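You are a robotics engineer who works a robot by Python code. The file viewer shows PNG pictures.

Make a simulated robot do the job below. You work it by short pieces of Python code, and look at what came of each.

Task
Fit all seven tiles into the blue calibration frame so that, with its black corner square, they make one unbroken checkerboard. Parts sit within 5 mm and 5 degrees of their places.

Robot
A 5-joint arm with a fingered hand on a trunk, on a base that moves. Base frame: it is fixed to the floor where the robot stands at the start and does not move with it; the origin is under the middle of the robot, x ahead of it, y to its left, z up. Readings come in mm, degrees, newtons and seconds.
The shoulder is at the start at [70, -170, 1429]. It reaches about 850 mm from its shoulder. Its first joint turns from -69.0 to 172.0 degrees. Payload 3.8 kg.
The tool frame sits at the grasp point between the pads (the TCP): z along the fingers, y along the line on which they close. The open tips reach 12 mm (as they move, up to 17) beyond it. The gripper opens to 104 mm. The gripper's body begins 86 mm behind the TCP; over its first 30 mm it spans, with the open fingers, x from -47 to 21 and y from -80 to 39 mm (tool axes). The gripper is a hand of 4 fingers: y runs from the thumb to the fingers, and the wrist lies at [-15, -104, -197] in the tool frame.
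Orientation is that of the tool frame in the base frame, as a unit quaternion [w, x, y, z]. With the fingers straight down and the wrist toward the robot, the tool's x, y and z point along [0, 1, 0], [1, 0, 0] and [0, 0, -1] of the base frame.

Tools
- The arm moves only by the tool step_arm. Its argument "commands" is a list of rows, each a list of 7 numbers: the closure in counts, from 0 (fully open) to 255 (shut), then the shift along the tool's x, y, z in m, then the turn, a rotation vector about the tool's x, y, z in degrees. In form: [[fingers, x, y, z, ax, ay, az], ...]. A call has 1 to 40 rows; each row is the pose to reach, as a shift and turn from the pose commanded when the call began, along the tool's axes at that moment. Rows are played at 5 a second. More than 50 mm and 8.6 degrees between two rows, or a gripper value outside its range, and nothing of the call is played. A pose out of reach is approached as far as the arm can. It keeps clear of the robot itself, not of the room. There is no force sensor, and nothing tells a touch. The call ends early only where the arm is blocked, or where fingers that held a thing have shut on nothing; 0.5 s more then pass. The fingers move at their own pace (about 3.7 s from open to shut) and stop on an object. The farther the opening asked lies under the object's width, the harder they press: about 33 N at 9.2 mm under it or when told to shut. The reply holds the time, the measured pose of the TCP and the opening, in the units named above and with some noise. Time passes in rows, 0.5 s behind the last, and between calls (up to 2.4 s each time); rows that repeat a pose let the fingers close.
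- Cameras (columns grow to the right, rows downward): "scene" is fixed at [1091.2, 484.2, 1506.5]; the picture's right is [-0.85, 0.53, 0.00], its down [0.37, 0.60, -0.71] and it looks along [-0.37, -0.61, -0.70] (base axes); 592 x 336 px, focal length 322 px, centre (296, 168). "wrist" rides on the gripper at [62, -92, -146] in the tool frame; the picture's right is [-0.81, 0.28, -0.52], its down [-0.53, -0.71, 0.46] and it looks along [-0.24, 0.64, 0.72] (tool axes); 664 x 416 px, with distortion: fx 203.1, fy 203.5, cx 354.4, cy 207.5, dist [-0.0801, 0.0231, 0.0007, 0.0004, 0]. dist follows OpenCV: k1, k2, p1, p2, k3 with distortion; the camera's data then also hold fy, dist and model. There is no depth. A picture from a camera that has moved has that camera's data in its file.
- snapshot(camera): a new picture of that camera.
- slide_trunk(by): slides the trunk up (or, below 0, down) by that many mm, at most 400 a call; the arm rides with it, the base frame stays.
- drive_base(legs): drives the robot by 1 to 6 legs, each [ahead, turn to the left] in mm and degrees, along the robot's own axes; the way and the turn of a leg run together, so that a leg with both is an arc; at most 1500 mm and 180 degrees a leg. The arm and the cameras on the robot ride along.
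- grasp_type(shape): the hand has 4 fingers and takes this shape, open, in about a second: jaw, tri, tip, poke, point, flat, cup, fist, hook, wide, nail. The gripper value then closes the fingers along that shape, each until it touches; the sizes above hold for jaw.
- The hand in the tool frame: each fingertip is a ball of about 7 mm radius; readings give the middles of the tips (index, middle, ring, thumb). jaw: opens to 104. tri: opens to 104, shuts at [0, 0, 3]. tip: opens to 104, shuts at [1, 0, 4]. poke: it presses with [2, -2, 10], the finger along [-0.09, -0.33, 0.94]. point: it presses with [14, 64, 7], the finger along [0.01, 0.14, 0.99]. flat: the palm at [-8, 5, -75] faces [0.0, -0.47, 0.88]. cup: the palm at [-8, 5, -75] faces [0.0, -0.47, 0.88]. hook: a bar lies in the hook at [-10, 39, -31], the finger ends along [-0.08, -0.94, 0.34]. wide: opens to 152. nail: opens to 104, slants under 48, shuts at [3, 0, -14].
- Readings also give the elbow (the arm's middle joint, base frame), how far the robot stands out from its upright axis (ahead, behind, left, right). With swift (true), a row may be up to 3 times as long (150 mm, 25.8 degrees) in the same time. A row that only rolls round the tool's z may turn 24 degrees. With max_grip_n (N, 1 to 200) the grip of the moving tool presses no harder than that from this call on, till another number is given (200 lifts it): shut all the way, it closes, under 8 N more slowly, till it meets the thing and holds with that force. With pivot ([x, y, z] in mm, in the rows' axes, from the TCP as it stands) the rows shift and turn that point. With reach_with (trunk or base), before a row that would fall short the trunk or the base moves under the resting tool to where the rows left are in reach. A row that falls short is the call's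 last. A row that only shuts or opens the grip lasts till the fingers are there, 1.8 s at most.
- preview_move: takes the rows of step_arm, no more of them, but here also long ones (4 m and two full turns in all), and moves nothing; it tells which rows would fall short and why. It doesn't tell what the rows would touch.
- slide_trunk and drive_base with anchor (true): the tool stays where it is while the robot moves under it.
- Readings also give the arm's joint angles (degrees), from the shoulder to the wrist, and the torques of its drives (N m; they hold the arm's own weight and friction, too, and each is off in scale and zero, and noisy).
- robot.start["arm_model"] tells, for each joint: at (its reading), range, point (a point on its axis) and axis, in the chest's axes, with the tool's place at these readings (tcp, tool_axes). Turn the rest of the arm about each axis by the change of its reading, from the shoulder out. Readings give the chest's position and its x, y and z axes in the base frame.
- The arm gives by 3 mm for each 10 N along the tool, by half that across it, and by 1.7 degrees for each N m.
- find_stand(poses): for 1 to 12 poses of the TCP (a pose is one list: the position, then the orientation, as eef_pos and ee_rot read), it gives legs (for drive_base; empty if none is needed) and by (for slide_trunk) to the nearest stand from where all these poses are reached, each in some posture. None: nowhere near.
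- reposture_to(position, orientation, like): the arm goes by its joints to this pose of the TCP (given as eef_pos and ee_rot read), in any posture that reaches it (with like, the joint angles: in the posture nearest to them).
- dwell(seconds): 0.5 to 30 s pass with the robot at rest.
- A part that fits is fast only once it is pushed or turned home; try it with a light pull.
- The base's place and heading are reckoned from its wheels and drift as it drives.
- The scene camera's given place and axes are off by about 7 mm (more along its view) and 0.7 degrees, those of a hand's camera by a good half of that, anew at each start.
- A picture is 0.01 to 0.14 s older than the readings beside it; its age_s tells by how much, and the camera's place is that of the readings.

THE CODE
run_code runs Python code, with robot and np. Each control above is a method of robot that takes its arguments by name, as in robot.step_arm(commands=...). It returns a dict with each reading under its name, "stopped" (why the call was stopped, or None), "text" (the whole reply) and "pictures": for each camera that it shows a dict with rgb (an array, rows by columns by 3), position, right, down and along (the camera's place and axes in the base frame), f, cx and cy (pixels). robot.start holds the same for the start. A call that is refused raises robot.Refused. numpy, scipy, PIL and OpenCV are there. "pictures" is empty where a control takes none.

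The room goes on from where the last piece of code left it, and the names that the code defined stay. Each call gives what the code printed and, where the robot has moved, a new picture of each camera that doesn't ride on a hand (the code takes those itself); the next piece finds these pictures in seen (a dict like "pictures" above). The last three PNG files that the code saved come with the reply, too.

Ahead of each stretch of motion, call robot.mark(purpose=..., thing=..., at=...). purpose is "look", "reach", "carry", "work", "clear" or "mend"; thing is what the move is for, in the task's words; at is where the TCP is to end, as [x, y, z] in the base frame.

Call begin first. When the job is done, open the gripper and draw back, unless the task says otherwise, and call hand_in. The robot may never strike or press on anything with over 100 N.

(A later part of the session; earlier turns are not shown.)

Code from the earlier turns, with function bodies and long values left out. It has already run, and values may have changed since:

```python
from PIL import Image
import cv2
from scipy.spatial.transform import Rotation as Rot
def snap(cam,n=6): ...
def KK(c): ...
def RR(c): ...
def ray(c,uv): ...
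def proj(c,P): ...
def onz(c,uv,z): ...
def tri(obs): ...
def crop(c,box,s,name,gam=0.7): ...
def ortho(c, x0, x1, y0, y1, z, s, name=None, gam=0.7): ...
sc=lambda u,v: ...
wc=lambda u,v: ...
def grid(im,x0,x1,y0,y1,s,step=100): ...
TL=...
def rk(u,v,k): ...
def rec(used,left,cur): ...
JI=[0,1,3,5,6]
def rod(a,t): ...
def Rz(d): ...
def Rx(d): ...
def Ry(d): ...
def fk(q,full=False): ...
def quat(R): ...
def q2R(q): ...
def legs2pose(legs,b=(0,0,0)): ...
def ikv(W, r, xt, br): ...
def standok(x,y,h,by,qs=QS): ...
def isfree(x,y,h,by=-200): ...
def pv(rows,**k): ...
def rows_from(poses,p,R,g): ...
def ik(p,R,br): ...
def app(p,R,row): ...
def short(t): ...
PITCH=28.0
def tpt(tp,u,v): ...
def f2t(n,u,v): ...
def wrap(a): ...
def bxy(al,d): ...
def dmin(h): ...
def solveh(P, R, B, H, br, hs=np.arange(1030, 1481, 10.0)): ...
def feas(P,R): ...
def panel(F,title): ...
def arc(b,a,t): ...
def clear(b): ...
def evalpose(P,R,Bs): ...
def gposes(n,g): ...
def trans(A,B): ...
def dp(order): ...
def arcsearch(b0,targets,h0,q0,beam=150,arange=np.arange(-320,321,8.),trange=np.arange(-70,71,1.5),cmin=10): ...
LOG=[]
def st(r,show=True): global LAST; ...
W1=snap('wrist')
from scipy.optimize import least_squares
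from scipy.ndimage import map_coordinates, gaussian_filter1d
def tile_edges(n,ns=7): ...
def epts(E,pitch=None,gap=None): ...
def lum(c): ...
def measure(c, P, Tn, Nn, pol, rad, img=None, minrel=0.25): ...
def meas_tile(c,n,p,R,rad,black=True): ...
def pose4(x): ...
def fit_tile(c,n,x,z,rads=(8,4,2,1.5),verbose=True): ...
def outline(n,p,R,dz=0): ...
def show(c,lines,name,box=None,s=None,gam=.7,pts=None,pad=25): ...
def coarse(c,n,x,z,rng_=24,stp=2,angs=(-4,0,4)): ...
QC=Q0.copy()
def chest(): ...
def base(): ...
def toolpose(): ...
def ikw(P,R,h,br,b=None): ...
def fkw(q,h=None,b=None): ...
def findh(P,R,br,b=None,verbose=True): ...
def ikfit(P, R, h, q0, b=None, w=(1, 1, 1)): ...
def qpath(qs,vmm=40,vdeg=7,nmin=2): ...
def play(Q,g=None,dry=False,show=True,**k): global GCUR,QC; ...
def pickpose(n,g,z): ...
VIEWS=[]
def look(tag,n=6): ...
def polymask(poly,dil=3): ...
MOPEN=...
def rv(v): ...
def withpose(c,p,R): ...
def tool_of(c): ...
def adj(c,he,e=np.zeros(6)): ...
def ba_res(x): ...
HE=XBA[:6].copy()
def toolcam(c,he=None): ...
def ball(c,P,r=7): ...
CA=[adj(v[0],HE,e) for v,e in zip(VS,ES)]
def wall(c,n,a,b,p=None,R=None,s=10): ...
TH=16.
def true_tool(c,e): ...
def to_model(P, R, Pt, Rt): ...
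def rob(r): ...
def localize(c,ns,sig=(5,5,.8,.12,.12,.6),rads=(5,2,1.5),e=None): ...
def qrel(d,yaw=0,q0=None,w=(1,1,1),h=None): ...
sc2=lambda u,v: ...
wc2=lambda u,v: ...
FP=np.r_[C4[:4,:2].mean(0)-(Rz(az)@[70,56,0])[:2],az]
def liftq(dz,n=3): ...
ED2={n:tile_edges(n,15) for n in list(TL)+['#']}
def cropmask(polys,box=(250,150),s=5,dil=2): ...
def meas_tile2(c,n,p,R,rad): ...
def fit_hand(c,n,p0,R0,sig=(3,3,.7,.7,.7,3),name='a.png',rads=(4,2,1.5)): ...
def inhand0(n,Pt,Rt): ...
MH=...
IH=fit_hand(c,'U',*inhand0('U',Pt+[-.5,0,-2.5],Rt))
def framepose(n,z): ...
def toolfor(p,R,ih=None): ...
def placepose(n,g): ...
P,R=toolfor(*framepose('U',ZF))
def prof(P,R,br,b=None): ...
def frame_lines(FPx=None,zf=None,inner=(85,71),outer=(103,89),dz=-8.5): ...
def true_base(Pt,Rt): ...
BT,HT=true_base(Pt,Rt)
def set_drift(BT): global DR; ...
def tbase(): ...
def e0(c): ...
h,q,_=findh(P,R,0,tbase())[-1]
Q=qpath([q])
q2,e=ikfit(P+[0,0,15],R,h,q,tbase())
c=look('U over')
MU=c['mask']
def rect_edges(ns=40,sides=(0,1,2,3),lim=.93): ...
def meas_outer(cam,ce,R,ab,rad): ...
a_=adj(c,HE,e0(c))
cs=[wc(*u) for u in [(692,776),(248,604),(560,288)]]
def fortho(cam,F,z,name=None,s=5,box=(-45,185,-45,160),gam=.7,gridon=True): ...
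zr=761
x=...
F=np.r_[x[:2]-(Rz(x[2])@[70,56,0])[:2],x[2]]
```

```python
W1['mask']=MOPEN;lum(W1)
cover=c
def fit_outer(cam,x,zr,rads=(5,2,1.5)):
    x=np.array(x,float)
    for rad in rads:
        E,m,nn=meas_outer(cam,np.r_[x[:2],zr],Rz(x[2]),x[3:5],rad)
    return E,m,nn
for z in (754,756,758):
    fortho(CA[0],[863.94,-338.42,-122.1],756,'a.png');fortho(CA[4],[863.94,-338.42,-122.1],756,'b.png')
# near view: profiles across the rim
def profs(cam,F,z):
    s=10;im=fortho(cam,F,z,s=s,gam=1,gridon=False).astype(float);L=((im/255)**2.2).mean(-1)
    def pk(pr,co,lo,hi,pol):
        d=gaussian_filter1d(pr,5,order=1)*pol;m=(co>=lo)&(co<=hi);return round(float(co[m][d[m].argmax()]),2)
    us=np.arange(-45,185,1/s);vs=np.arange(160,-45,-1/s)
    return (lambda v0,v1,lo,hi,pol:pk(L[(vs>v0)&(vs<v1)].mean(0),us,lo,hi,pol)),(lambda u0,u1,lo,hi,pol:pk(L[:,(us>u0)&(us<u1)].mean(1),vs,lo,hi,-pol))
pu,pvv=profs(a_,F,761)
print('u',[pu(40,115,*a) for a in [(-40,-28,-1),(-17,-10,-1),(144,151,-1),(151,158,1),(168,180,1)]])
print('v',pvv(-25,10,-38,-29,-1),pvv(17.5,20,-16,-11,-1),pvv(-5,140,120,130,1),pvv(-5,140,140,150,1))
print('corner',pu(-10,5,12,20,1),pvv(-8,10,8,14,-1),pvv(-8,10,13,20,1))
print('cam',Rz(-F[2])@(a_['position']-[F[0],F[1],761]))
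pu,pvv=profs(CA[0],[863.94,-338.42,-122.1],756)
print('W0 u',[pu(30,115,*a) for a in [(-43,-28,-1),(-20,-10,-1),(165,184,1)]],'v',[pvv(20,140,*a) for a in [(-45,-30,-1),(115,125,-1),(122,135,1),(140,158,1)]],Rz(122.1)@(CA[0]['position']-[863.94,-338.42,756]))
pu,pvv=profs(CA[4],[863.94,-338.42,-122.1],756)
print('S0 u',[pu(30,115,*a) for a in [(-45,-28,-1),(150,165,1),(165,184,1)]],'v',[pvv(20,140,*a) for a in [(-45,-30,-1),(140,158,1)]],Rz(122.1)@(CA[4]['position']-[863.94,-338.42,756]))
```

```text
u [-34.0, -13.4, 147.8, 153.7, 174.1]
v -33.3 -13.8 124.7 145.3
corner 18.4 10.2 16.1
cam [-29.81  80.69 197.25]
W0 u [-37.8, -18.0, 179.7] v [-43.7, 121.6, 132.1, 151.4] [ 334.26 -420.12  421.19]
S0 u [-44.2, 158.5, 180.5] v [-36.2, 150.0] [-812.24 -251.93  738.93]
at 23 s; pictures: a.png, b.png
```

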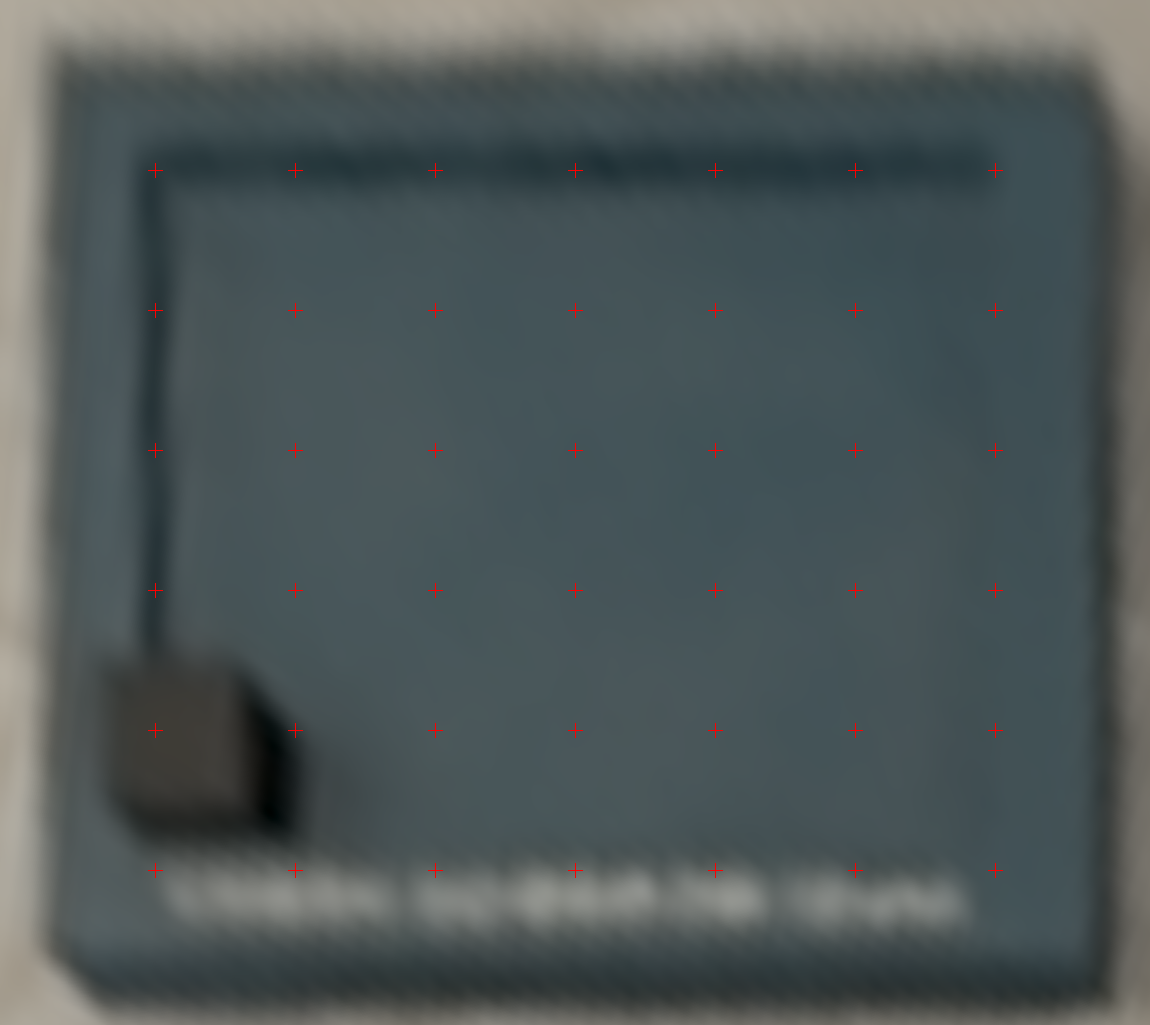

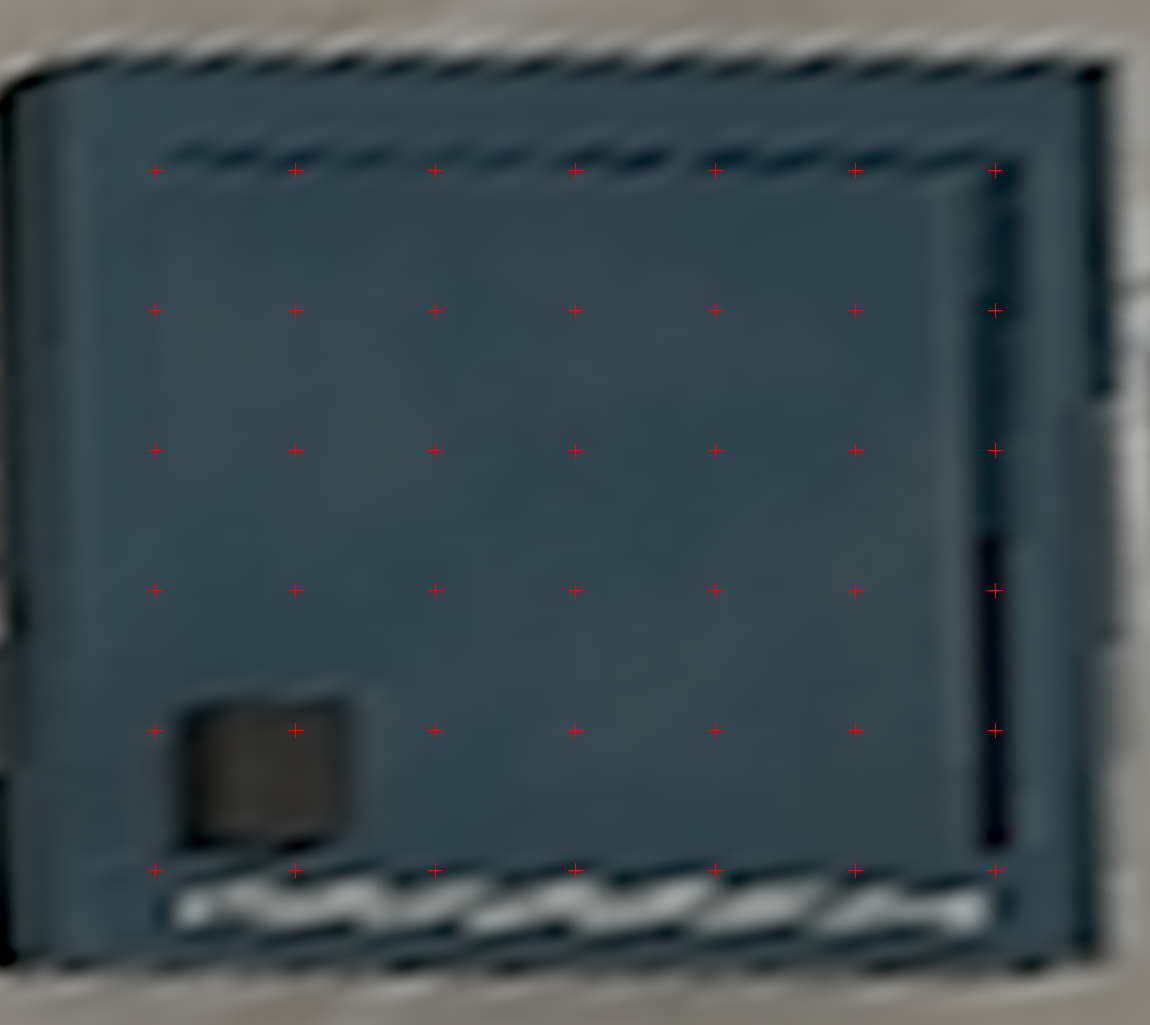

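```python
E,m,nn=meas_outer(a_,np.r_[x[:2],761],Rz(x[2]),x[3:5],2)
print([( (E[:,2]==a)&(E[:,3]==b)).sum() for a,b in [(1,0),(0,1),(-1,0),(0,-1)]])
for tie in (1e-3,100):
    def f(y):
        cam=withpose(a_,a_['position'],rv([y[5],y[6],0])@RR(a_))
        return np.r_[((proj(cam,np.c_[E[:,:2]*y[3:5],0*E[:,0]]@Rz(y[2]).T+[y[0],y[1],761])-m)*nn).sum(1)/.1,tie*(y[3]-y[4]-14)]
    r=least_squares(f,np.r_[x,0,0]);print(r.x,np.sqrt(np.diag(np.linalg.inv(r.jac.T@r.jac))),r.cost);print((r.fun*.1).round(2))
print(Rot.from_matrix(tool_of(c)[1]@toolpose()[1].T).as_rotvec(degrees=True),tool_of(c)[0],toolpose()[0])
```

```text
[np.int64(28), np.int64(40), np.int64(37), np.int64(11)]
[ 881.64 -427.15 -122.26  103.82   89.17    0.01   -0.14] [0.26 0.28 0.01 0.1  0.03 0.05 0.06] 31.487017158183818
[ 0.05  0.04  0.04  0.04 -0.07 -0.07 -0.07  0.02  0.02 -0.09  0.01  0.11  0.   -0.   -0.   -0.01 -0.01 -0.02 -0.02 -0.02 -0.03  0.07 -0.04 -0.04  0.05  0.05
 -0.05  0.04 -0.08  0.02  0.02 -0.08  0.02  0.02  0.02  0.12  0.02 -0.08  0.02 -0.09  0.01 -0.09  0.01  0.11  0.01  0.01 -0.09  0.01 -0.1   0.    0.    0.1
  0.1  -0.   -0.1  -0.01 -0.01 -0.01  0.09 -0.01 -0.02 -0.02  0.08 -0.02 -0.12  0.07  0.07 -0.03 -0.04  0.17 -0.03  0.07 -0.13 -0.02 -0.02 -0.02  0.08 -0.12
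 -0.01  0.09 -0.01 -0.11 -0.11  0.1  -0.    0.    0.1   0.    0.01  0.01  0.11 -0.09 -0.09  0.12  0.12 -0.08  0.12  0.13 -0.07  0.03 -0.07 -0.17  0.13 -0.17
 -0.06 -0.12  0.08  0.09 -0.21 -0.    0.1  -0.09  0.01  0.02  0.02  0.12  0.  ]
[ 882.19 -425.26 -122.3   103.15   89.14    0.37   -0.23] [0.24 0.09 0.01 0.03 0.03 0.02 0.06] 57.90113130750357
[-0.06 -0.06 -0.05 -0.05 -0.15 -0.15 -0.15 -0.05 -0.04 -0.14 -0.04  0.06 -0.04 -0.03 -0.03 -0.03 -0.03 -0.03 -0.02 -0.02 -0.02  0.08 -0.02 -0.01  0.09  0.09
 -0.01  0.09  0.05  0.15  0.14  0.04  0.13  0.13  0.12  0.22  0.11  0.01  0.1  -0.    0.09 -0.02  0.08  0.17  0.07  0.06 -0.05  0.05 -0.06  0.03  0.02  0.11
  0.11 -0.   -0.11 -0.02 -0.03 -0.04  0.05 -0.06 -0.07 -0.08  0.   -0.11 -0.22 -0.03 -0.05 -0.17 -0.14  0.07 -0.12 -0.02 -0.21 -0.1  -0.09 -0.08  0.03 -0.16
 -0.06  0.05 -0.04 -0.13 -0.13  0.08 -0.01 -0.01  0.1   0.01  0.02  0.02  0.13 -0.07 -0.06  0.17  0.17 -0.02  0.18  0.19 -0.01  0.1   0.01 -0.09  0.22 -0.08
  0.03 -0.18  0.05  0.07 -0.2   0.02  0.15 -0.03  0.09  0.12  0.14  0.26  0.08]
[ 0.07 -0.06  0.1 ] [ 852.9  -399.23  808.95] [ 852.1 -398.   808.9]
at 23 s; pictures: none, as the robot has not moved
```

```python
FAB=np.array([105.8,91.05]);ZR=756.8;ZF=766.5
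FP=np.r_[F[:2]+(Rz(F[2])@[1.7,-.6,0])[:2],F[2]]
PLACED={}   # name -> (du,dv,dyaw) off the nominal place, about the tile's centroid
CEN={n:np.r_[np.mean([t[:2] for t in TL[n]],0)*PITCH,0] for n in TL}
def placed_pose(n,d=None,z=None):
    d=PLACED[n] if d is None else d;p,R=framepose(n,ZF if z is None else z);R2=Rz(d[2])@R
    return p+R@CEN[n]+Rz(FP[2])@[d[0],d[1],0]-R2@CEN[n],R2
def offs(n,p,R):
    p0,R0_=framepose(n,ZF);d=Rz(-FP[2])@(p+R@CEN[n]-p0-R0_@CEN[n]);return np.r_[d,Rz(-FP[2])@Rot.from_matrix(R@R0_.T).as_rotvec(degrees=True)]
def locframe(c,ns=(),sig=(6,6,1,.12,.12,.7),rads=(10,3,1.5),e=None):
    ei=e0(c) if e is None else np.array(e);e=ei.copy();lum(c);ce=np.r_[tpt(FP,2.5,2),ZR];RF=Rz(FP[2])
    for rad in rads:
        cam=adj(c,HE,e);E,m,nn=meas_outer(cam,ce,RF,FAB,rad);Ps=[np.c_[E[:,:2]*FAB,0*E[:,0]]@RF.T+ce];ms=[m];nns=[nn]
        if rad<5:
            for n in ns:
                p,R=placed_pose(n);E_,m,nn=meas_tile2(cam,n,p,R,rad);Ps.append(epts(E_)@R.T+p);ms.append(m);nns.append(nn)
        cnt=[len(m) for m in ms];Ps,ms,nns=map(np.vstack,(Ps,ms,nns))
        r=least_squares(lambda e:np.r_[rob(((proj(adj(c,HE,e),Ps)-ms)*nns).sum(1)/(.4 if rad<5 else 3)),(e-ei)/sig],e);e=r.x
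    print('locframe',e,cnt,[int(((E[:,2]==a)&(E[:,3]==b)).sum()) for a,b in [(1,0),(0,1),(-1,0),(0,-1)]],'rms px',(.4*np.sqrt(np.mean(r.fun**2))).round(2));c['e']=e;c['pts']=ms
    return true_tool(c,e)
def held(Pt,Rt): return Pt+Rt@IH[0],Rt@IH[1]
c['mask']=MH;IH2=fit_hand(c,'U',*IH,name='a.png');c['mask']=MU
Pt,Rt=locframe(c);print('held off',offs('U',*held(Pt,Rt)))
def plan_to(P,R,Pt,Rt,br=0):
    Pm,Rm=to_model(P,R,Pt,Rt);s=findh(Pm,Rm,br)
    h,q,_=min(s,key=lambda t:np.abs(t[1]-QC).max());q,e=ikfit(Pm,Rm,h,q);print('q',q,e,'trunk by',h-chest()[0][2]);return q,h-chest()[0][2]
q,by=plan_to(*toolfor(*placed_pose('U',(1.5,1.5,0))),Pt,Rt)
```

```text
inhand [ 0.28 -0.36 -0.81  0.27  0.32  0.01] sd [0.14 0.24 0.4  0.43 0.34 0.14] 62 rms 0.49
a.png (296, 181, 419, 339) 6
locframe [ 1.21 -2.18 -0.41  0.11 -0.05 -0.14] [116] [28, 40, 37, 11] rms px 0.09
held off [ 3.72 -5.39 43.44 -0.27 -0.23  0.21]
findh [(np.float64(1044.3259272049174), array([  39.78,   51.92,   58.14, -112.63,   92.58]), np.float64(0.02960177980450734)), (np.float64(1118.4030356749645), array([  36.24,   48.31,   50.65, -102.88,   97.09]), np.float64(-0.028703068339825537))]
q [  36.25   48.27   50.55 -102.8    97.11] [ 0.   -0.   -0.   -0.01 -0.    0.  ] trunk by -84.19696432503542
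at 23 s; pictures: a.png
```

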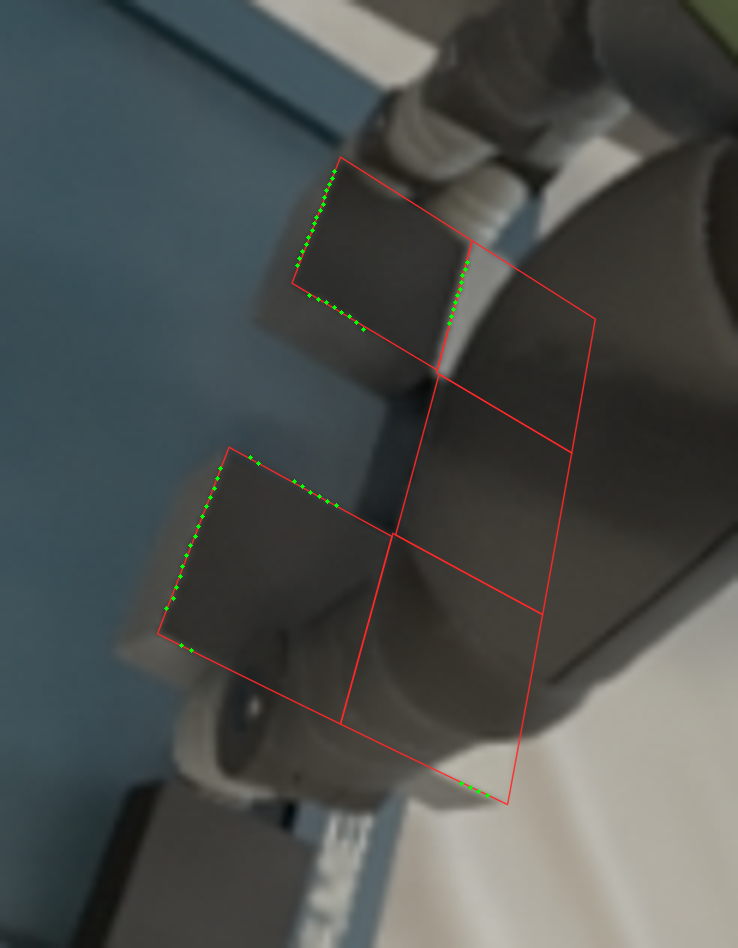

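```python
for v in VIEWS:
    if v['tag'] in('U grip','U lifted','U driven','U over'):
        mk=v.get('mask');v['mask']=MH;print(v['tag'],end=' ');fit_hand(v,'U',*IH,sig=(3,3,3,1,1,3),name=None);v['mask']=mk if mk is not None else MH
set_drift(true_base(Pt,Rt)[0])
st(robot.drive_base(legs=[[7,0]]),False)
st(robot.slide_trunk(by=-20))
c=look('U over2');c['mask']=MU
Pt,Rt=locframe(c);print('held off',offs('U',*held(Pt,Rt)))
q,by=plan_to(*toolfor(*placed_pose('U',(1.5,1.5,0))),Pt,Rt)
```

```text
U grip inhand [ 0.42 -0.76 -1.19  0.28  1.25  0.14] sd [0.12 0.17 0.3  0.28 0.26 0.12] 74 rms 0.46
U lifted inhand [ 0.   -0.01 -0.01 -0.01 -0.08  0.01] sd [0.22 0.34 0.53 0.37 0.46 0.15] 76 rms 0.34
U driven inhand [ 0.53 -0.89 -1.6   1.06  0.04  0.28] sd [0.17 0.31 0.51 0.47 0.36 0.14] 75 rms 0.45
U over inhand [ 0.47 -0.7  -1.39  0.62  0.26  0.05] sd [0.17 0.3  0.51 0.53 0.37 0.16] 62 rms 0.45
{'stopped': None, 'clock': 24.8, 'eef_pos': [858.1, -397.1, 790.3], 'ee_rot': [0.005, 0.961, -0.278, 0.003], 'grip_width': 85.3, 'fingertips': [[9.0, 49.5, 5.5], [-9.8, 47.8, 3.9], [-25.4, -4.6, -65.6], [1.5, -46.1, 2.7]], 'joint angles': [33.8, 46.4, 0.0, 46.9, 0.0, -97.6, 99.4], 'trunk travel left (down, up)': [-636.0, 304.0], 'robot x, y, heading': [349.2, 190.9, 9.5], 'chest position': [351.7, 189.7, 1184.7]}
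locframe [ 3.19 -1.98  0.55  0.03  0.01 -0.12] [78] [28, 40, 0, 10] rms px 0.07
held off [-2.37 -0.1  24.03 -0.15 -0.4   0.16]
findh [(np.float64(1168.4822480450327), array([ 34.37,  46.33,  44.65, -95.65,  99.38]), np.float64(-0.06826026169194052))]
q [ 34.41  46.28  44.5  -95.53  99.39] [ 0. -0. -0. -0. -0.  0.] trunk by -16.217751954967298
at 25 s; pictures: scene
```

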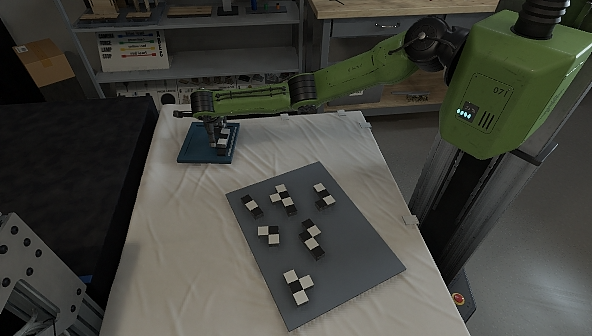

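```python
def meas_outer(cam,ce,R,ab,rad):
    E=rect_edges();P=np.c_[E[:,:2]*ab,0*E[:,0]]@R.T+ce;Nn=np.c_[E[:,2:4],0*E[:,0]]@R.T;Tn=np.c_[-E[:,3],E[:,2],0*E[:,0]]@R.T
    o=((cam['position']-P)*Nn).sum(1);dz=np.where(o>0,-9.,0);P[:,2]+=dz
    m,nn,ok,a,b=measure(cam,P,Tn,Nn,np.ones(len(E)),rad,minrel=.45)
    ok&=o<40
    ins=m-nn*2.5;col=np.array([map_coordinates(cam['rgb'][...,k],[ins[:,1],ins[:,0]],order=1) for k in range(3)]).T
    ok&=col[:,2]>1.08*col[:,0]
    return P[ok],E[ok],m[ok],nn[ok]
def locframe(c,ns=(),sig=(6,6,1,.12,.12,.7),rads=(10,3,1.5),e=None):
    ei=e0(c) if e is None else np.array(e);e=ei.copy();lum(c);ce=np.r_[tpt(FP,2.5,2),ZR];RF=Rz(FP[2])
    for rad in rads:
        cam=adj(c,HE,e);P_,E,m,nn=meas_outer(cam,ce,RF,FAB,rad);Ps=[P_];ms=[m];nns=[nn]
        if rad<5:
            for n in ns:
                p,R=placed_pose(n);E_,m,nn=meas_tile2(cam,n,p,R,rad);Ps.append(epts(E_)@R.T+p);ms.append(m);nns.append(nn)
        cnt=[len(m) for m in ms];Ps,ms,nns=map(np.vstack,(Ps,ms,nns))
        r=least_squares(lambda e:np.r_[rob(((proj(adj(c,HE,e),Ps)-ms)*nns).sum(1)/(.4 if rad<5 else 3)),(e-ei)/sig],e);e=r.x
    print('locframe',e,cnt,[int(((E[:,2]==a)&(E[:,3]==b)).sum()) for a,b in [(1,0),(0,1),(-1,0),(0,-1)]],'rms px',(.4*np.sqrt(np.mean(r.fun**2))).round(2));c['e']=e;c['pts']=ms
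    return true_tool(c,e)
IH0=(IH[0]+[.3,-.5,-.9],IH[1])
play(qpath([q]))
def check(n,tag,mh,mf,ns=(),pic=True):
    global IH,Pt,Rt,c
    c=look(tag,8);c['mask']=mh;IH=fit_hand(c,n,*IH0,sig=(3,3,.5,.5,.5,3),name=None);c['mask']=mf;c['IH']=IH;c['mh']=mh
    Pt,Rt=locframe(c,ns);o=offs(n,*held(Pt,Rt));print('held off',o);set_drift(true_base(Pt,Rt)[0])
    if pic:
        cam=adj(c,HE,c['e'])
        show(cam,outline(n,*held(Pt,Rt))+outline('#',np.r_[FP[:2],ZF],Rz(FP[2]))+sum([outline(m,*placed_pose(m)) for m in PLACED],[]),'a.png',pts=c['pts'])
    return o
check('U','U low',MH,MU)
```

```text
{'stopped': None, 'clock': 25.6, 'eef_pos': [858.8, -400.6, 782.2], 'ee_rot': [0.003, 0.961, -0.278, 0.004], 'grip_width': 85.2, 'fingertips': [[8.3, 48.8, 6.0], [-9.8, 47.8, 3.9], [-25.4, -4.6, -65.6], [1.5, -46.1, 2.7]], 'joint angles': [34.2, 46.2, 0.0, 44.5, 0.0, -95.3, 99.4], "joints allow a turn about the tool's z of": [0.0, 0.0], 'trunk travel left (down, up)': [-636.0, 304.0], 'robot x, y, heading': [349.3, 190.9, 9.5], 'chest position': [352.0, 189.5, 1184.7]}
meas-model [-0.08  0.21 -2.19] [-0.06  0.14  0.16] dq [-0.21 -0.08  0.    0.23  0.01] stopped None
inhand [-0.2   0.53  0.78  0.15  0.88 -0.11] sd [0.18 0.22 0.45 0.48 0.44 0.2 ] 39 rms 0.74
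locframe [ 2.81 -2.77 -1.09  0.14 -0.07 -0.04] [113] [28, 40, 35, 10] rms px 0.1
held off [ 1.98  1.94 15.14  0.71  0.19  0.4 ]
a.png (296, 181, 419, 380) 5
at 26 s; pictures: scene, a.png
```

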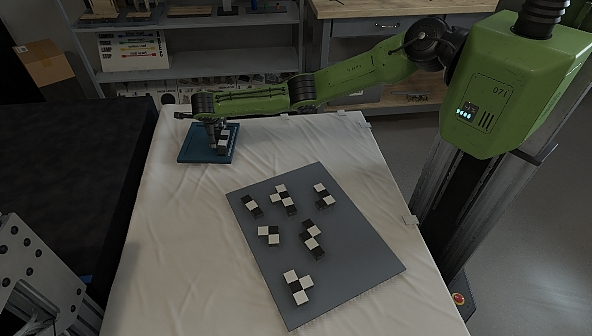

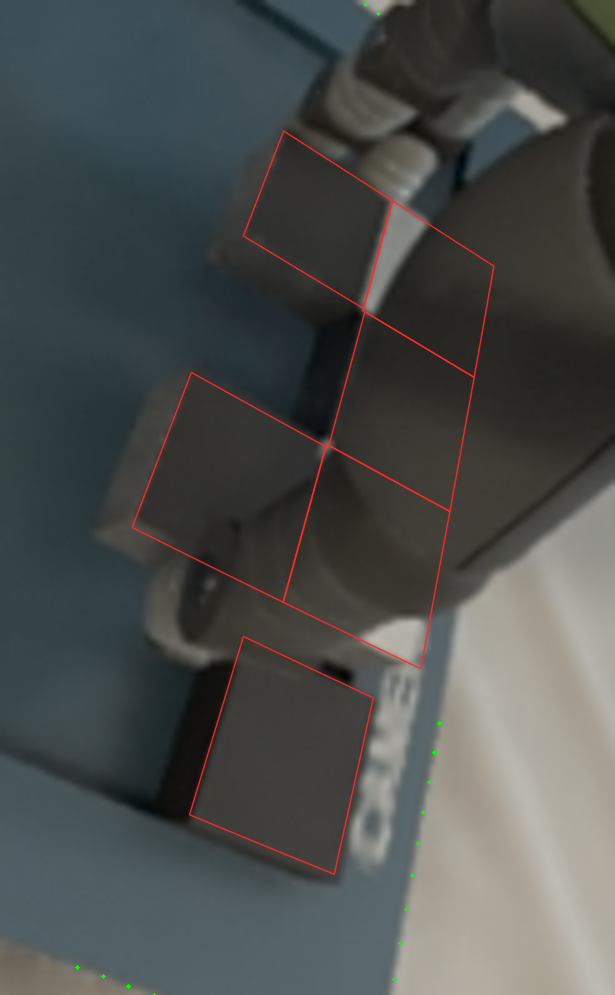

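```python
def blue(c):
    if 'B' not in c: l=(c['rgb']/255)**2.2;c['B']=l[...,2]-.85*l[...,0]
    return c['B']
def lum(c):
    if 'L' not in c: c['L']=((c['rgb']/255)**2.2).mean(-1)
    blue(c);return c['L']
def meas_tile3(c,n,p,R,rad):
    # returns model points (tile frame), pixels, normals
    E=ED2[n];X=epts(E);P=X@R.T+p;Nn=np.c_[E[:,2:4],0*E[:,0]]@R.T;Tn=np.c_[-E[:,3],E[:,2],0*E[:,0]]@R.T
    m,nn,ok,a,b=measure(c,P,Tn,Nn,1-2*E[:,5],rad,minrel=.3)
    ok&=np.where(E[:,5]==1,a>.06,(a<.025)&(b>1.5*a))
    vis=(((c['position']-P)*Nn).sum(1)>15)&(E[:,4]==1)
    X2=X-[0,0,TH];m2,nn2,ok2,a,b=measure(c,X2@R.T+p,Tn,Nn,np.ones(len(E)),rad,img=blue(c),minrel=.6)
    ok2&=vis&(b>.008)
    return np.vstack([X[ok],X2[ok2]]),np.vstack([m[ok],m2[ok2]]),np.vstack([nn[ok],nn2[ok2]])
def fit_hand(c,n,p0,R0,sig=(3,3,.7,.7,.7,3),name='a.png',rads=(4,2,1.5)):
    tc=toolcam(c);x=np.zeros(6);ps=lambda x:(x[:3]+rv(x[3:])@p0,rv(x[3:])@R0)
    for rad in rads:
        X,m,nn=meas_tile3(tc,n,*ps(x),rad)
        def f(x):
            p,R=ps(x);return np.r_[rob(((proj(tc,X@R.T+p)-m)*nn).sum(1)/(np.where(X[:,2]<0,.6,.35) if rad<3 else 1)),x/sig]
        r=least_squares(f,x);x=r.x
    print('inhand',x,'sd',np.sqrt(np.diag(np.linalg.inv(r.jac.T@r.jac))),len(X),(X[:,2]<0).sum(),'rms',np.sqrt(np.mean(r.fun**2)).round(2));c['hpts']=m
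    if name: show(tc,outline(n,*ps(x)),name,pts=m)
    return ps(x)
def check(n,tag,mh,mf,ns=(),pic=True,new=True):
    global IH,Pt,Rt,c
    if new:c=look(tag,8)
    c['mask']=mh;IH=fit_hand(c,n,*IH0,sig=(3,3,.5,.5,.5,3),name=None);c['mask']=mf;c['IH']=IH;c['mh']=mh
    Pt,Rt=locframe(c,ns);o=offs(n,*held(Pt,Rt));print('held off',o);set_drift(true_base(Pt,Rt)[0])
    if pic:
        cam=adj(c,HE,c['e'])
        show(cam,outline(n,*held(Pt,Rt))+outline('#',np.r_[FP[:2],ZF],Rz(FP[2]))+sum([outline(m,*placed_pose(m)) for m in PLACED],[]),'a.png',pts=np.vstack([c['pts'],c['hpts']]),gam=.6)
    return o
check('U','U low',MH,MU,new=False)
st(robot.slide_trunk(by=-12.5))
check('U','U low2',MH,MU)
fortho(adj(c,HE,c['e']),FP,ZF,'b.png',s=8,box=(-40,120,-40,70),gam=.55)
```

```text
inhand [-0.    0.51  0.42  0.03  1.21 -0.16] sd [0.17 0.24 0.43 0.48 0.41 0.21] 59 10 rms 0.69
locframe [ 2.81 -2.77 -1.09  0.14 -0.06 -0.04] [113] [28, 40, 35, 10] rms px 0.1
held off [ 1.96  2.12 15.42  1.03  0.07  0.45]
a.png (296, 181, 419, 380) 5
{'stopped': None, 'clock': 26.5, 'eef_pos': [858.4, -402.3, 770.1], 'ee_rot': [0.003, 0.96, -0.279, 0.004], 'grip_width': 85.2, 'fingertips': [[8.3, 48.8, 6.0], [-9.8, 47.8, 3.9], [-25.4, -4.6, -65.6], [1.5, -46.1, 2.7]], 'joint angles': [34.3, 46.3, 0.0, 44.4, 0.0, -95.3, 99.3], 'trunk travel left (down, up)': [-624.0, 316.0], 'robot x, y, heading': [349.2, 190.9, 9.5], 'chest position': [352.1, 190.7, 1171.4]}
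inhand [-0.13  0.38  0.44  0.22  0.45 -0.26] sd [0.2  0.28 0.48 0.49 0.48 0.25] 36 0 rms 0.57
locframe [ 3.31 -2.72 -0.69  0.17 -0.07 -0.  ] [119] [28, 40, 37, 14] rms px 0.1
held off [2.03 2.22 3.86 0.23 0.27 0.53]
a.png (297, 181, 419, 381) 5
at 27 s; pictures: scene, a.png, b.png
```

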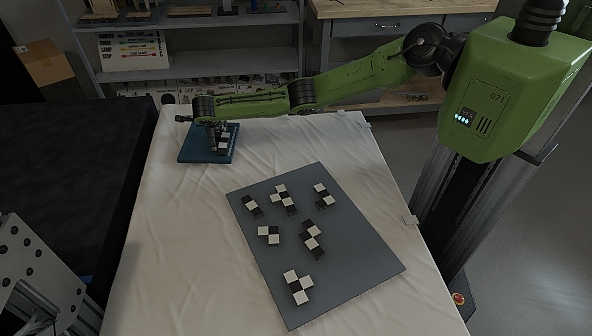

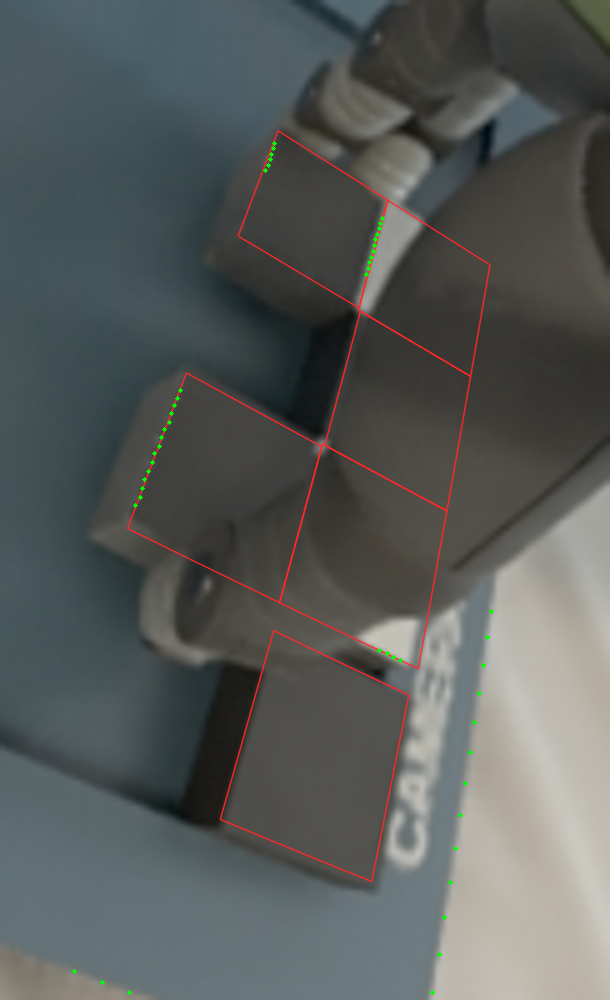

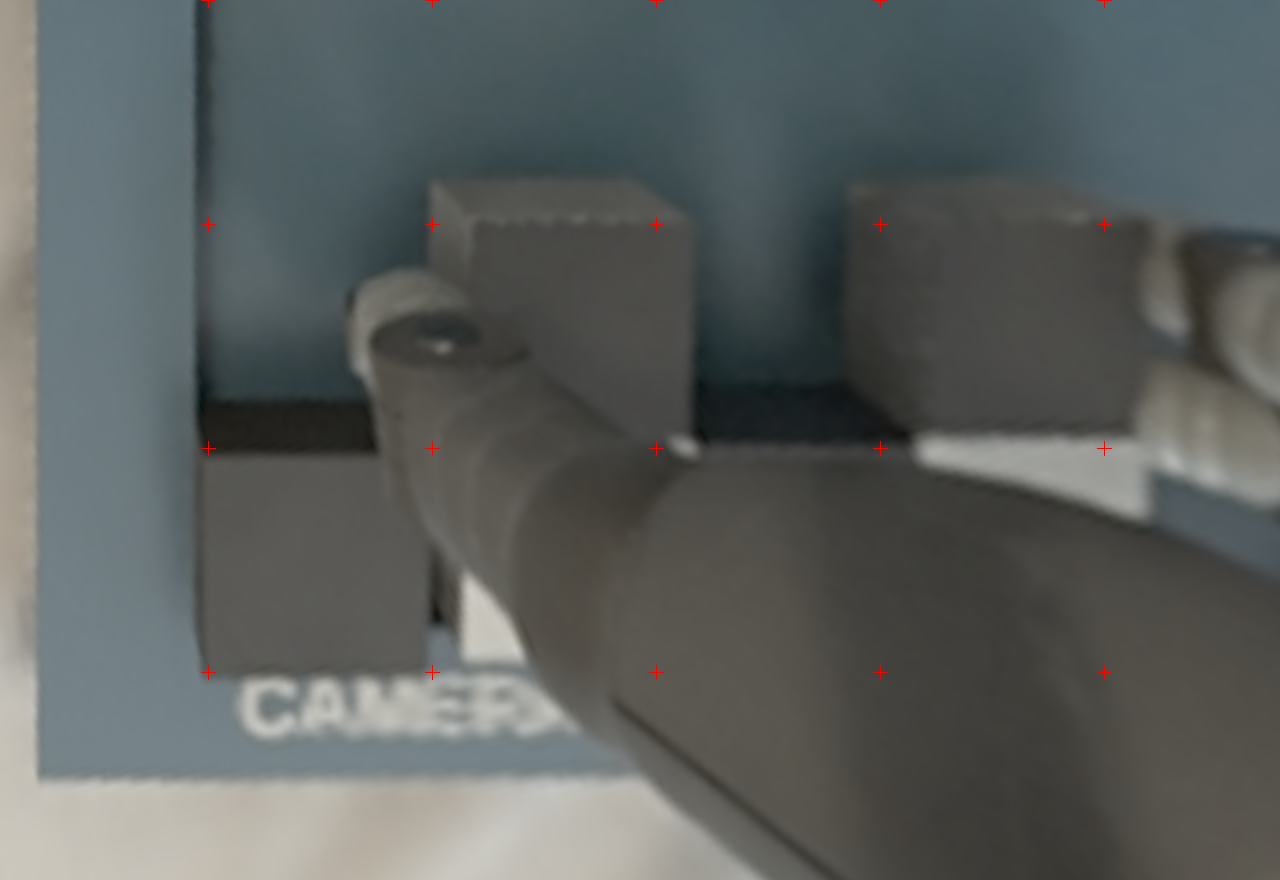

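```python
def nudge(n,d,z,w=(1,1,1)):
    P,R=toolfor(*placed_pose(n,d,ZF+z));Pm,Rm=to_model(P,R,Pt,Rt);q,e=ikfit(Pm,Rm,None,QC,w=w)
    print('nudge',Pm-fkw(QC)[0],'ori err',e[3:],'dq',q-QC);return q
qa=nudge('U',(.2,.2,0),2);qb=nudge('U',(0,0,0),.2)
play([qa,qb,qb])
check('U','U seat',MH,MU)
fortho(adj(c,HE,c['e']),FP,ZF,'b.png',s=8,box=(-40,120,-40,70),gam=.55)
```

```text
nudge [-0.81  2.52 -1.91] ori err [ 0.25  0.15 -0.08] dq [-0.22 -0.23  0.22 -0.41  0.59]
nudge [-0.87  2.79 -3.71] ori err [ 0.28  0.17 -0.09] dq [-0.27 -0.33  0.02 -0.14  0.7 ]
{'stopped': None, 'clock': 27.2, 'eef_pos': [858.1, -398.2, 768.1], 'ee_rot': [0.002, 0.96, -0.281, 0.005], 'grip_width': 84.8, 'fingertips': [[8.3, 48.8, 6.0], [-9.8, 47.8, 3.9], [-25.4, -4.6, -65.6], [1.5, -46.1, 2.7]], 'joint angles': [34.0, 46.0, 0.0, 44.6, 0.0, -95.6, 100.0], "joints allow a turn about the tool's z of": [0.0, 0.0], 'trunk travel left (down, up)': [-624.0, 316.0], 'robot x, y, heading': [349.3, 190.9, 9.5], 'chest position': [352.1, 190.6, 1171.4]}
meas-model [ 0.05 -1.23  0.73] [-0.02 -0.05  0.24] dq [-0.14  0.05  0.08  0.08 -0.09] stopped None
inhand [ 0.27  1.15  0.14  0.25  0.34 -0.04] sd [0.2  0.25 0.46 0.46 0.43 0.2 ] 28 0 rms 0.44
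locframe [ 2.72 -3.07  0.79  0.15 -0.09  0.03] [118] [29, 40, 35, 14] rms px 0.11
held off [ 1.01  0.54  1.76  0.13  0.26 -0.16]
a.png (296, 180, 419, 378) 5
at 27 s; pictures: scene, a.png, b.png
```

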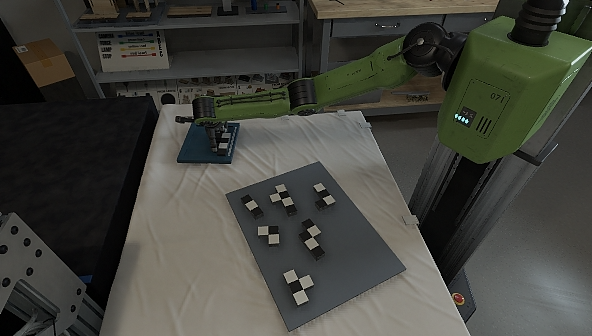

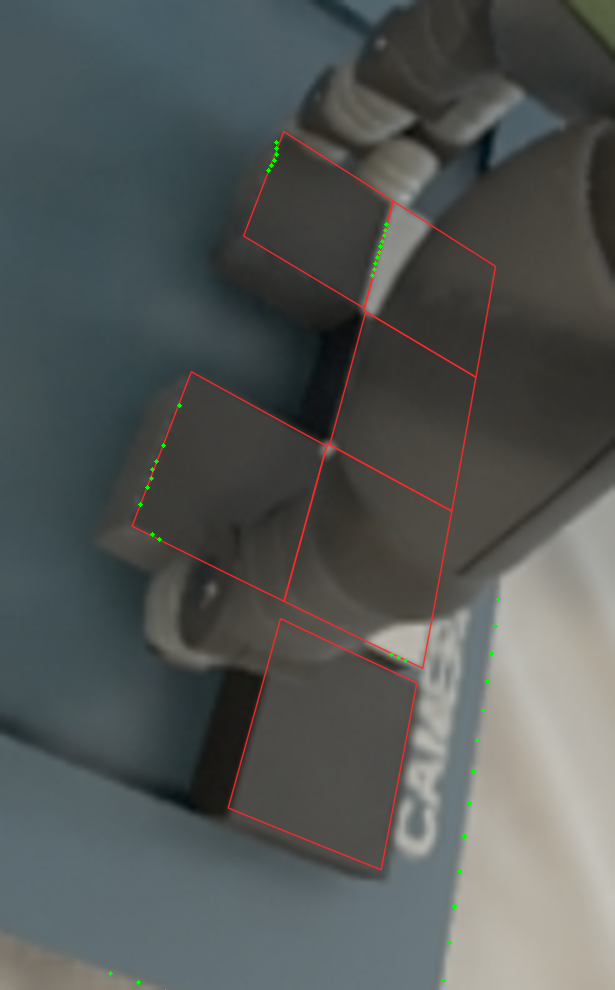

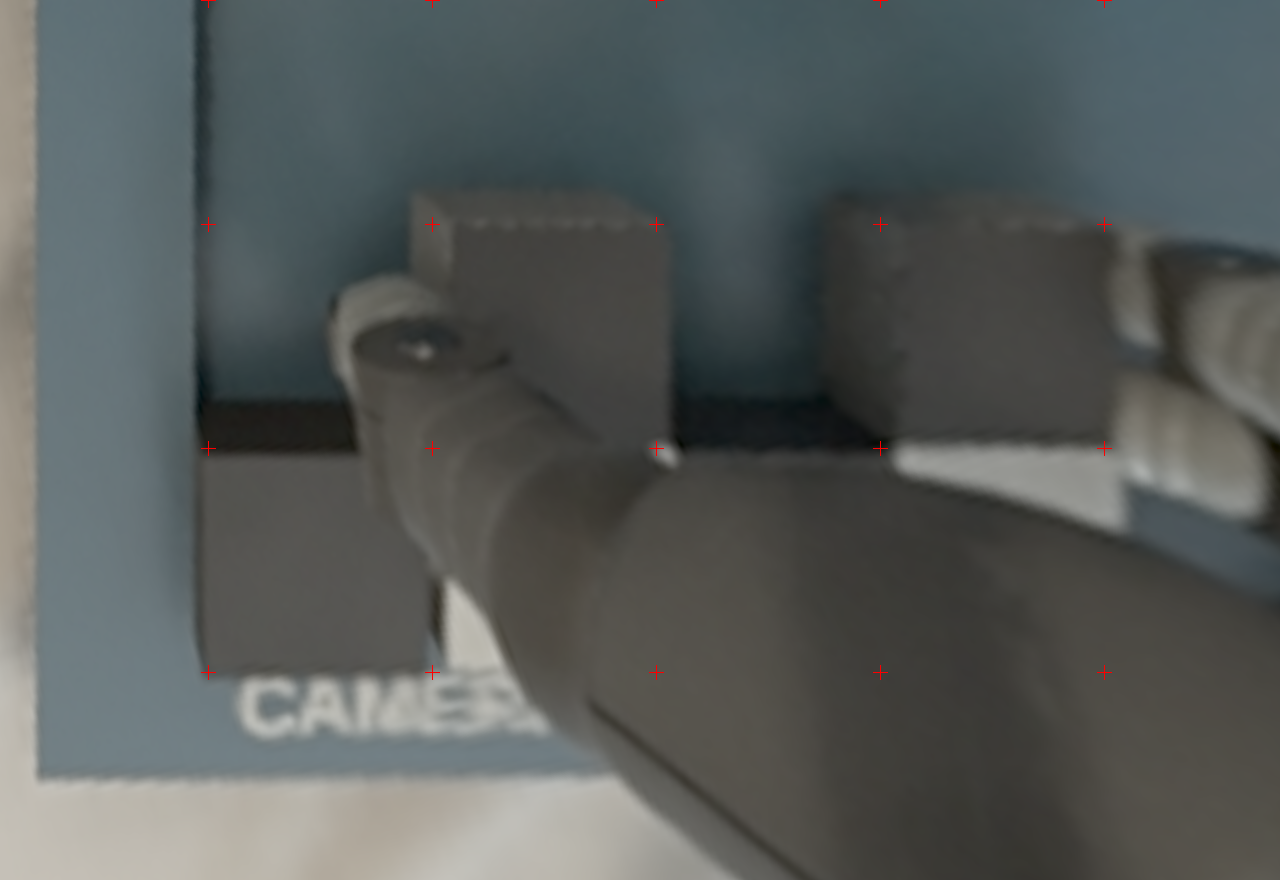

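```python
for l in LOG[-7:]: print(l['clock'],l['joint torques'],l['eef_pos'],l['joint angles'],l['grip_width'])
a=VIEWS[-2]['rgb'];b=VIEWS[-1]['rgb']
im=np.hstack([(255*(v[180:380,290:430]/255)**.55).astype(np.uint8) for v in (a,b)]);Image.fromarray(im).resize((1400,1000),Image.BICUBIC).save('a.png')
```

```text
19.3 [10.31, 6.91, 0.11, 5.8, -0.12, 0.43, 0.06] [917.7, -86.8, 830.0] [14.4, 26.3, 0.0, 105.4, 0.0, -93.0, 44.2] 85.2
22.9 [11.41, 11.75, 0.18, 4.7, -0.12, -0.19, 0.1] [852.1, -398.0, 808.9] [33.8, 46.4, 0.0, 46.9, 0.0, -97.5, 99.4] 85.2
23.8 [11.62, 12.33, 0.37, 4.83, -0.15, -0.19, 0.03] [859.1, -397.3, 808.8] [33.8, 46.4, 0.0, 46.8, 0.0, -97.5, 99.4] 85.2
24.8 [11.03, 11.62, 0.27, 4.7, -0.12, -0.18, 0.09] [858.1, -397.1, 790.3] [33.8, 46.4, 0.0, 46.9, 0.0, -97.6, 99.4] 85.3
25.6 [11.7, 11.71, 0.17, 4.71, -0.12, -0.17, 0.0] [858.8, -400.6, 782.2] [34.2, 46.2, 0.0, 44.5, 0.0, -95.3, 99.4] 85.2
26.5 [10.62, 11.49, 0.2, 4.91, -0.1, -0.17, 0.1] [858.4, -402.3, 770.1] [34.3, 46.3, 0.0, 44.4, 0.0, -95.3, 99.3] 85.2
27.2 [9.89, 9.83, -0.03, 3.82, -0.09, -0.56, -0.03] [858.1, -398.2, 768.1] [34.0, 46.0, 0.0, 44.6, 0.0, -95.6, 100.0] 84.8
at 27 s; pictures: a.png
```

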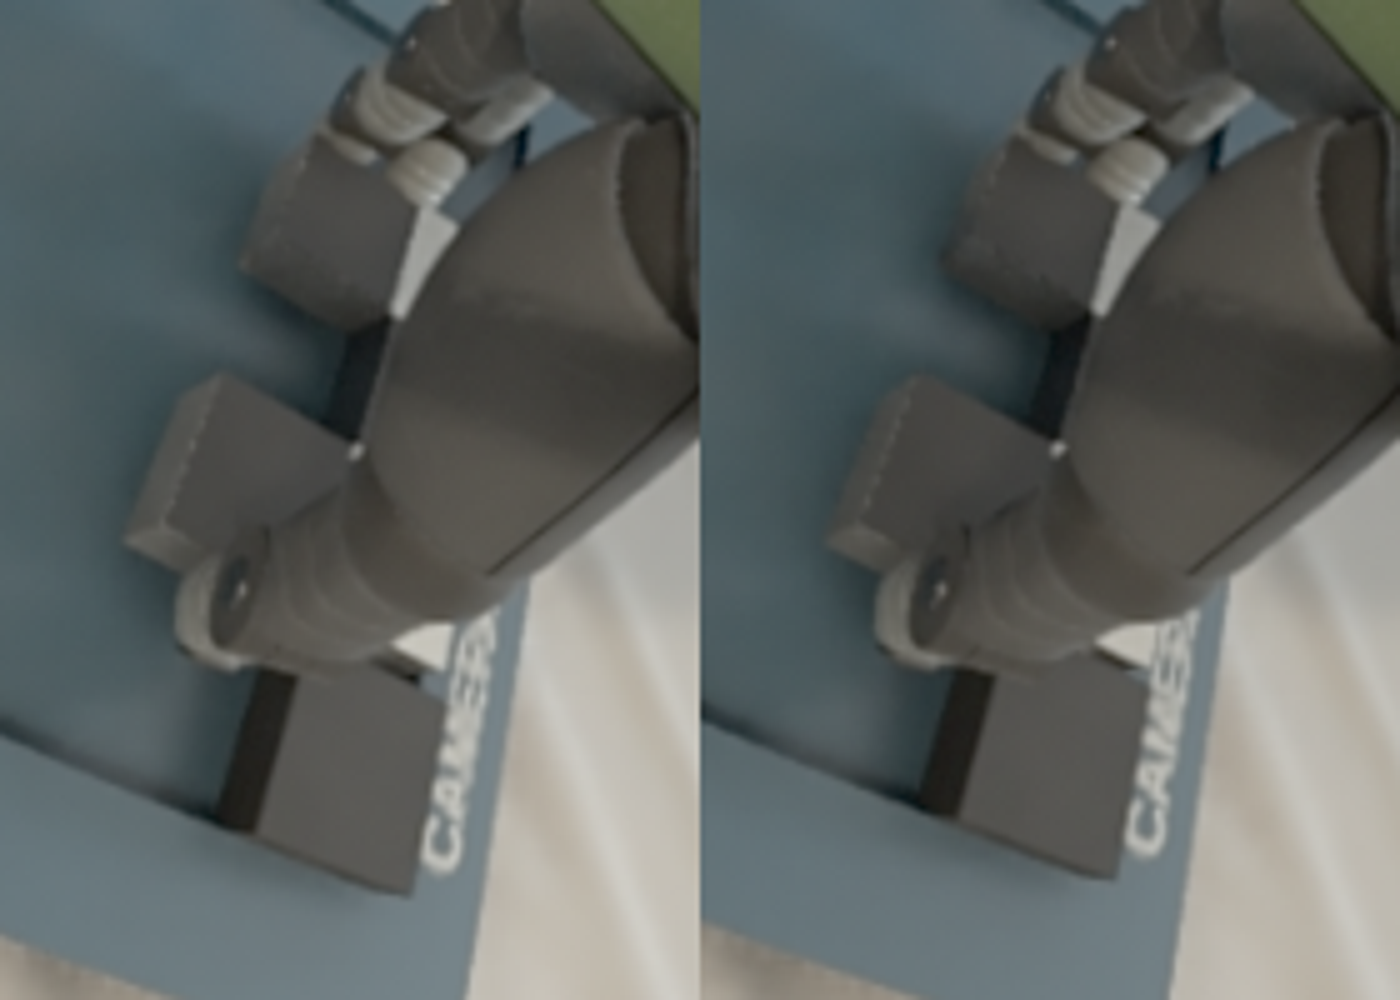

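```python
def force(ref,l=None,q=None):
    l=LAST if l is None else l;q=QC if q is None else q
    p,R,pts,axs=fk(q,True);J=np.cross(axs,(p-pts)/1000);w=1/np.array([.35,.3,.1,.03,.04])
    dt=np.array(l['joint torques'])[JI]-np.mean([np.array(r['joint torques'])[JI] for r in ref],0)
    Fc=np.linalg.lstsq(np.vstack([J*w[:,None],np.eye(3)/10]),np.r_[-dt*w,0,0,0],rcond=None)[0]
    return Rz(-FP[2])@Rz(tbase()[2])@Fc
REF=LOG[-5:-1];print('force on hand (u,v,z)',force(REF))
q,e=qrel(Rz(FP[2])@[-.2,0,1.6]);play([q,q])
print('force',force(REF))
check('U','U seat2',MH,MU)
fortho(adj(c,HE,c['e']),FP,768.2,'b.png',s=8,box=(-40,120,-40,70),gam=.55)
```

```text
force on hand (u,v,z) [0.69 1.94 3.06]
{'stopped': None, 'clock': 27.7, 'eef_pos': [858.2, -398.3, 768.2], 'ee_rot': [0.002, 0.96, -0.281, 0.004], 'grip_width': 84.8, 'fingertips': [[8.3, 48.8, 6.0], [-9.8, 47.8, 3.9], [-25.4, -4.6, -65.6], [1.5, -46.1, 2.7]], 'joint angles': [34.1, 46.1, 0.0, 44.6, 0.0, -95.6, 99.9], "joints allow a turn about the tool's z of": [0.0, 0.0], 'trunk travel left (down, up)': [-624.0, 316.0], 'robot x, y, heading': [349.3, 190.9, 9.5], 'chest position': [352.2, 190.5, 1171.4]}
meas-model [-0.05 -1.4  -0.77] [0.04 0.02 0.26] dq [-0.04  0.09 -0.2   0.4  -0.13] stopped None
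force [-0.27  1.31  0.47]
inhand [ 0.19  1.09  0.18  0.2   0.31 -0.06] sd [0.2  0.24 0.47 0.45 0.42 0.19] 35 0 rms 0.44
locframe [ 2.73 -3.    0.87  0.15 -0.09  0.03] [117] [29, 40, 34, 14] rms px 0.11
held off [ 0.98  0.56  1.88  0.02  0.24 -0.14]
a.png (296, 180, 419, 378) 5
at 28 s; pictures: scene, a.png, b.png
```

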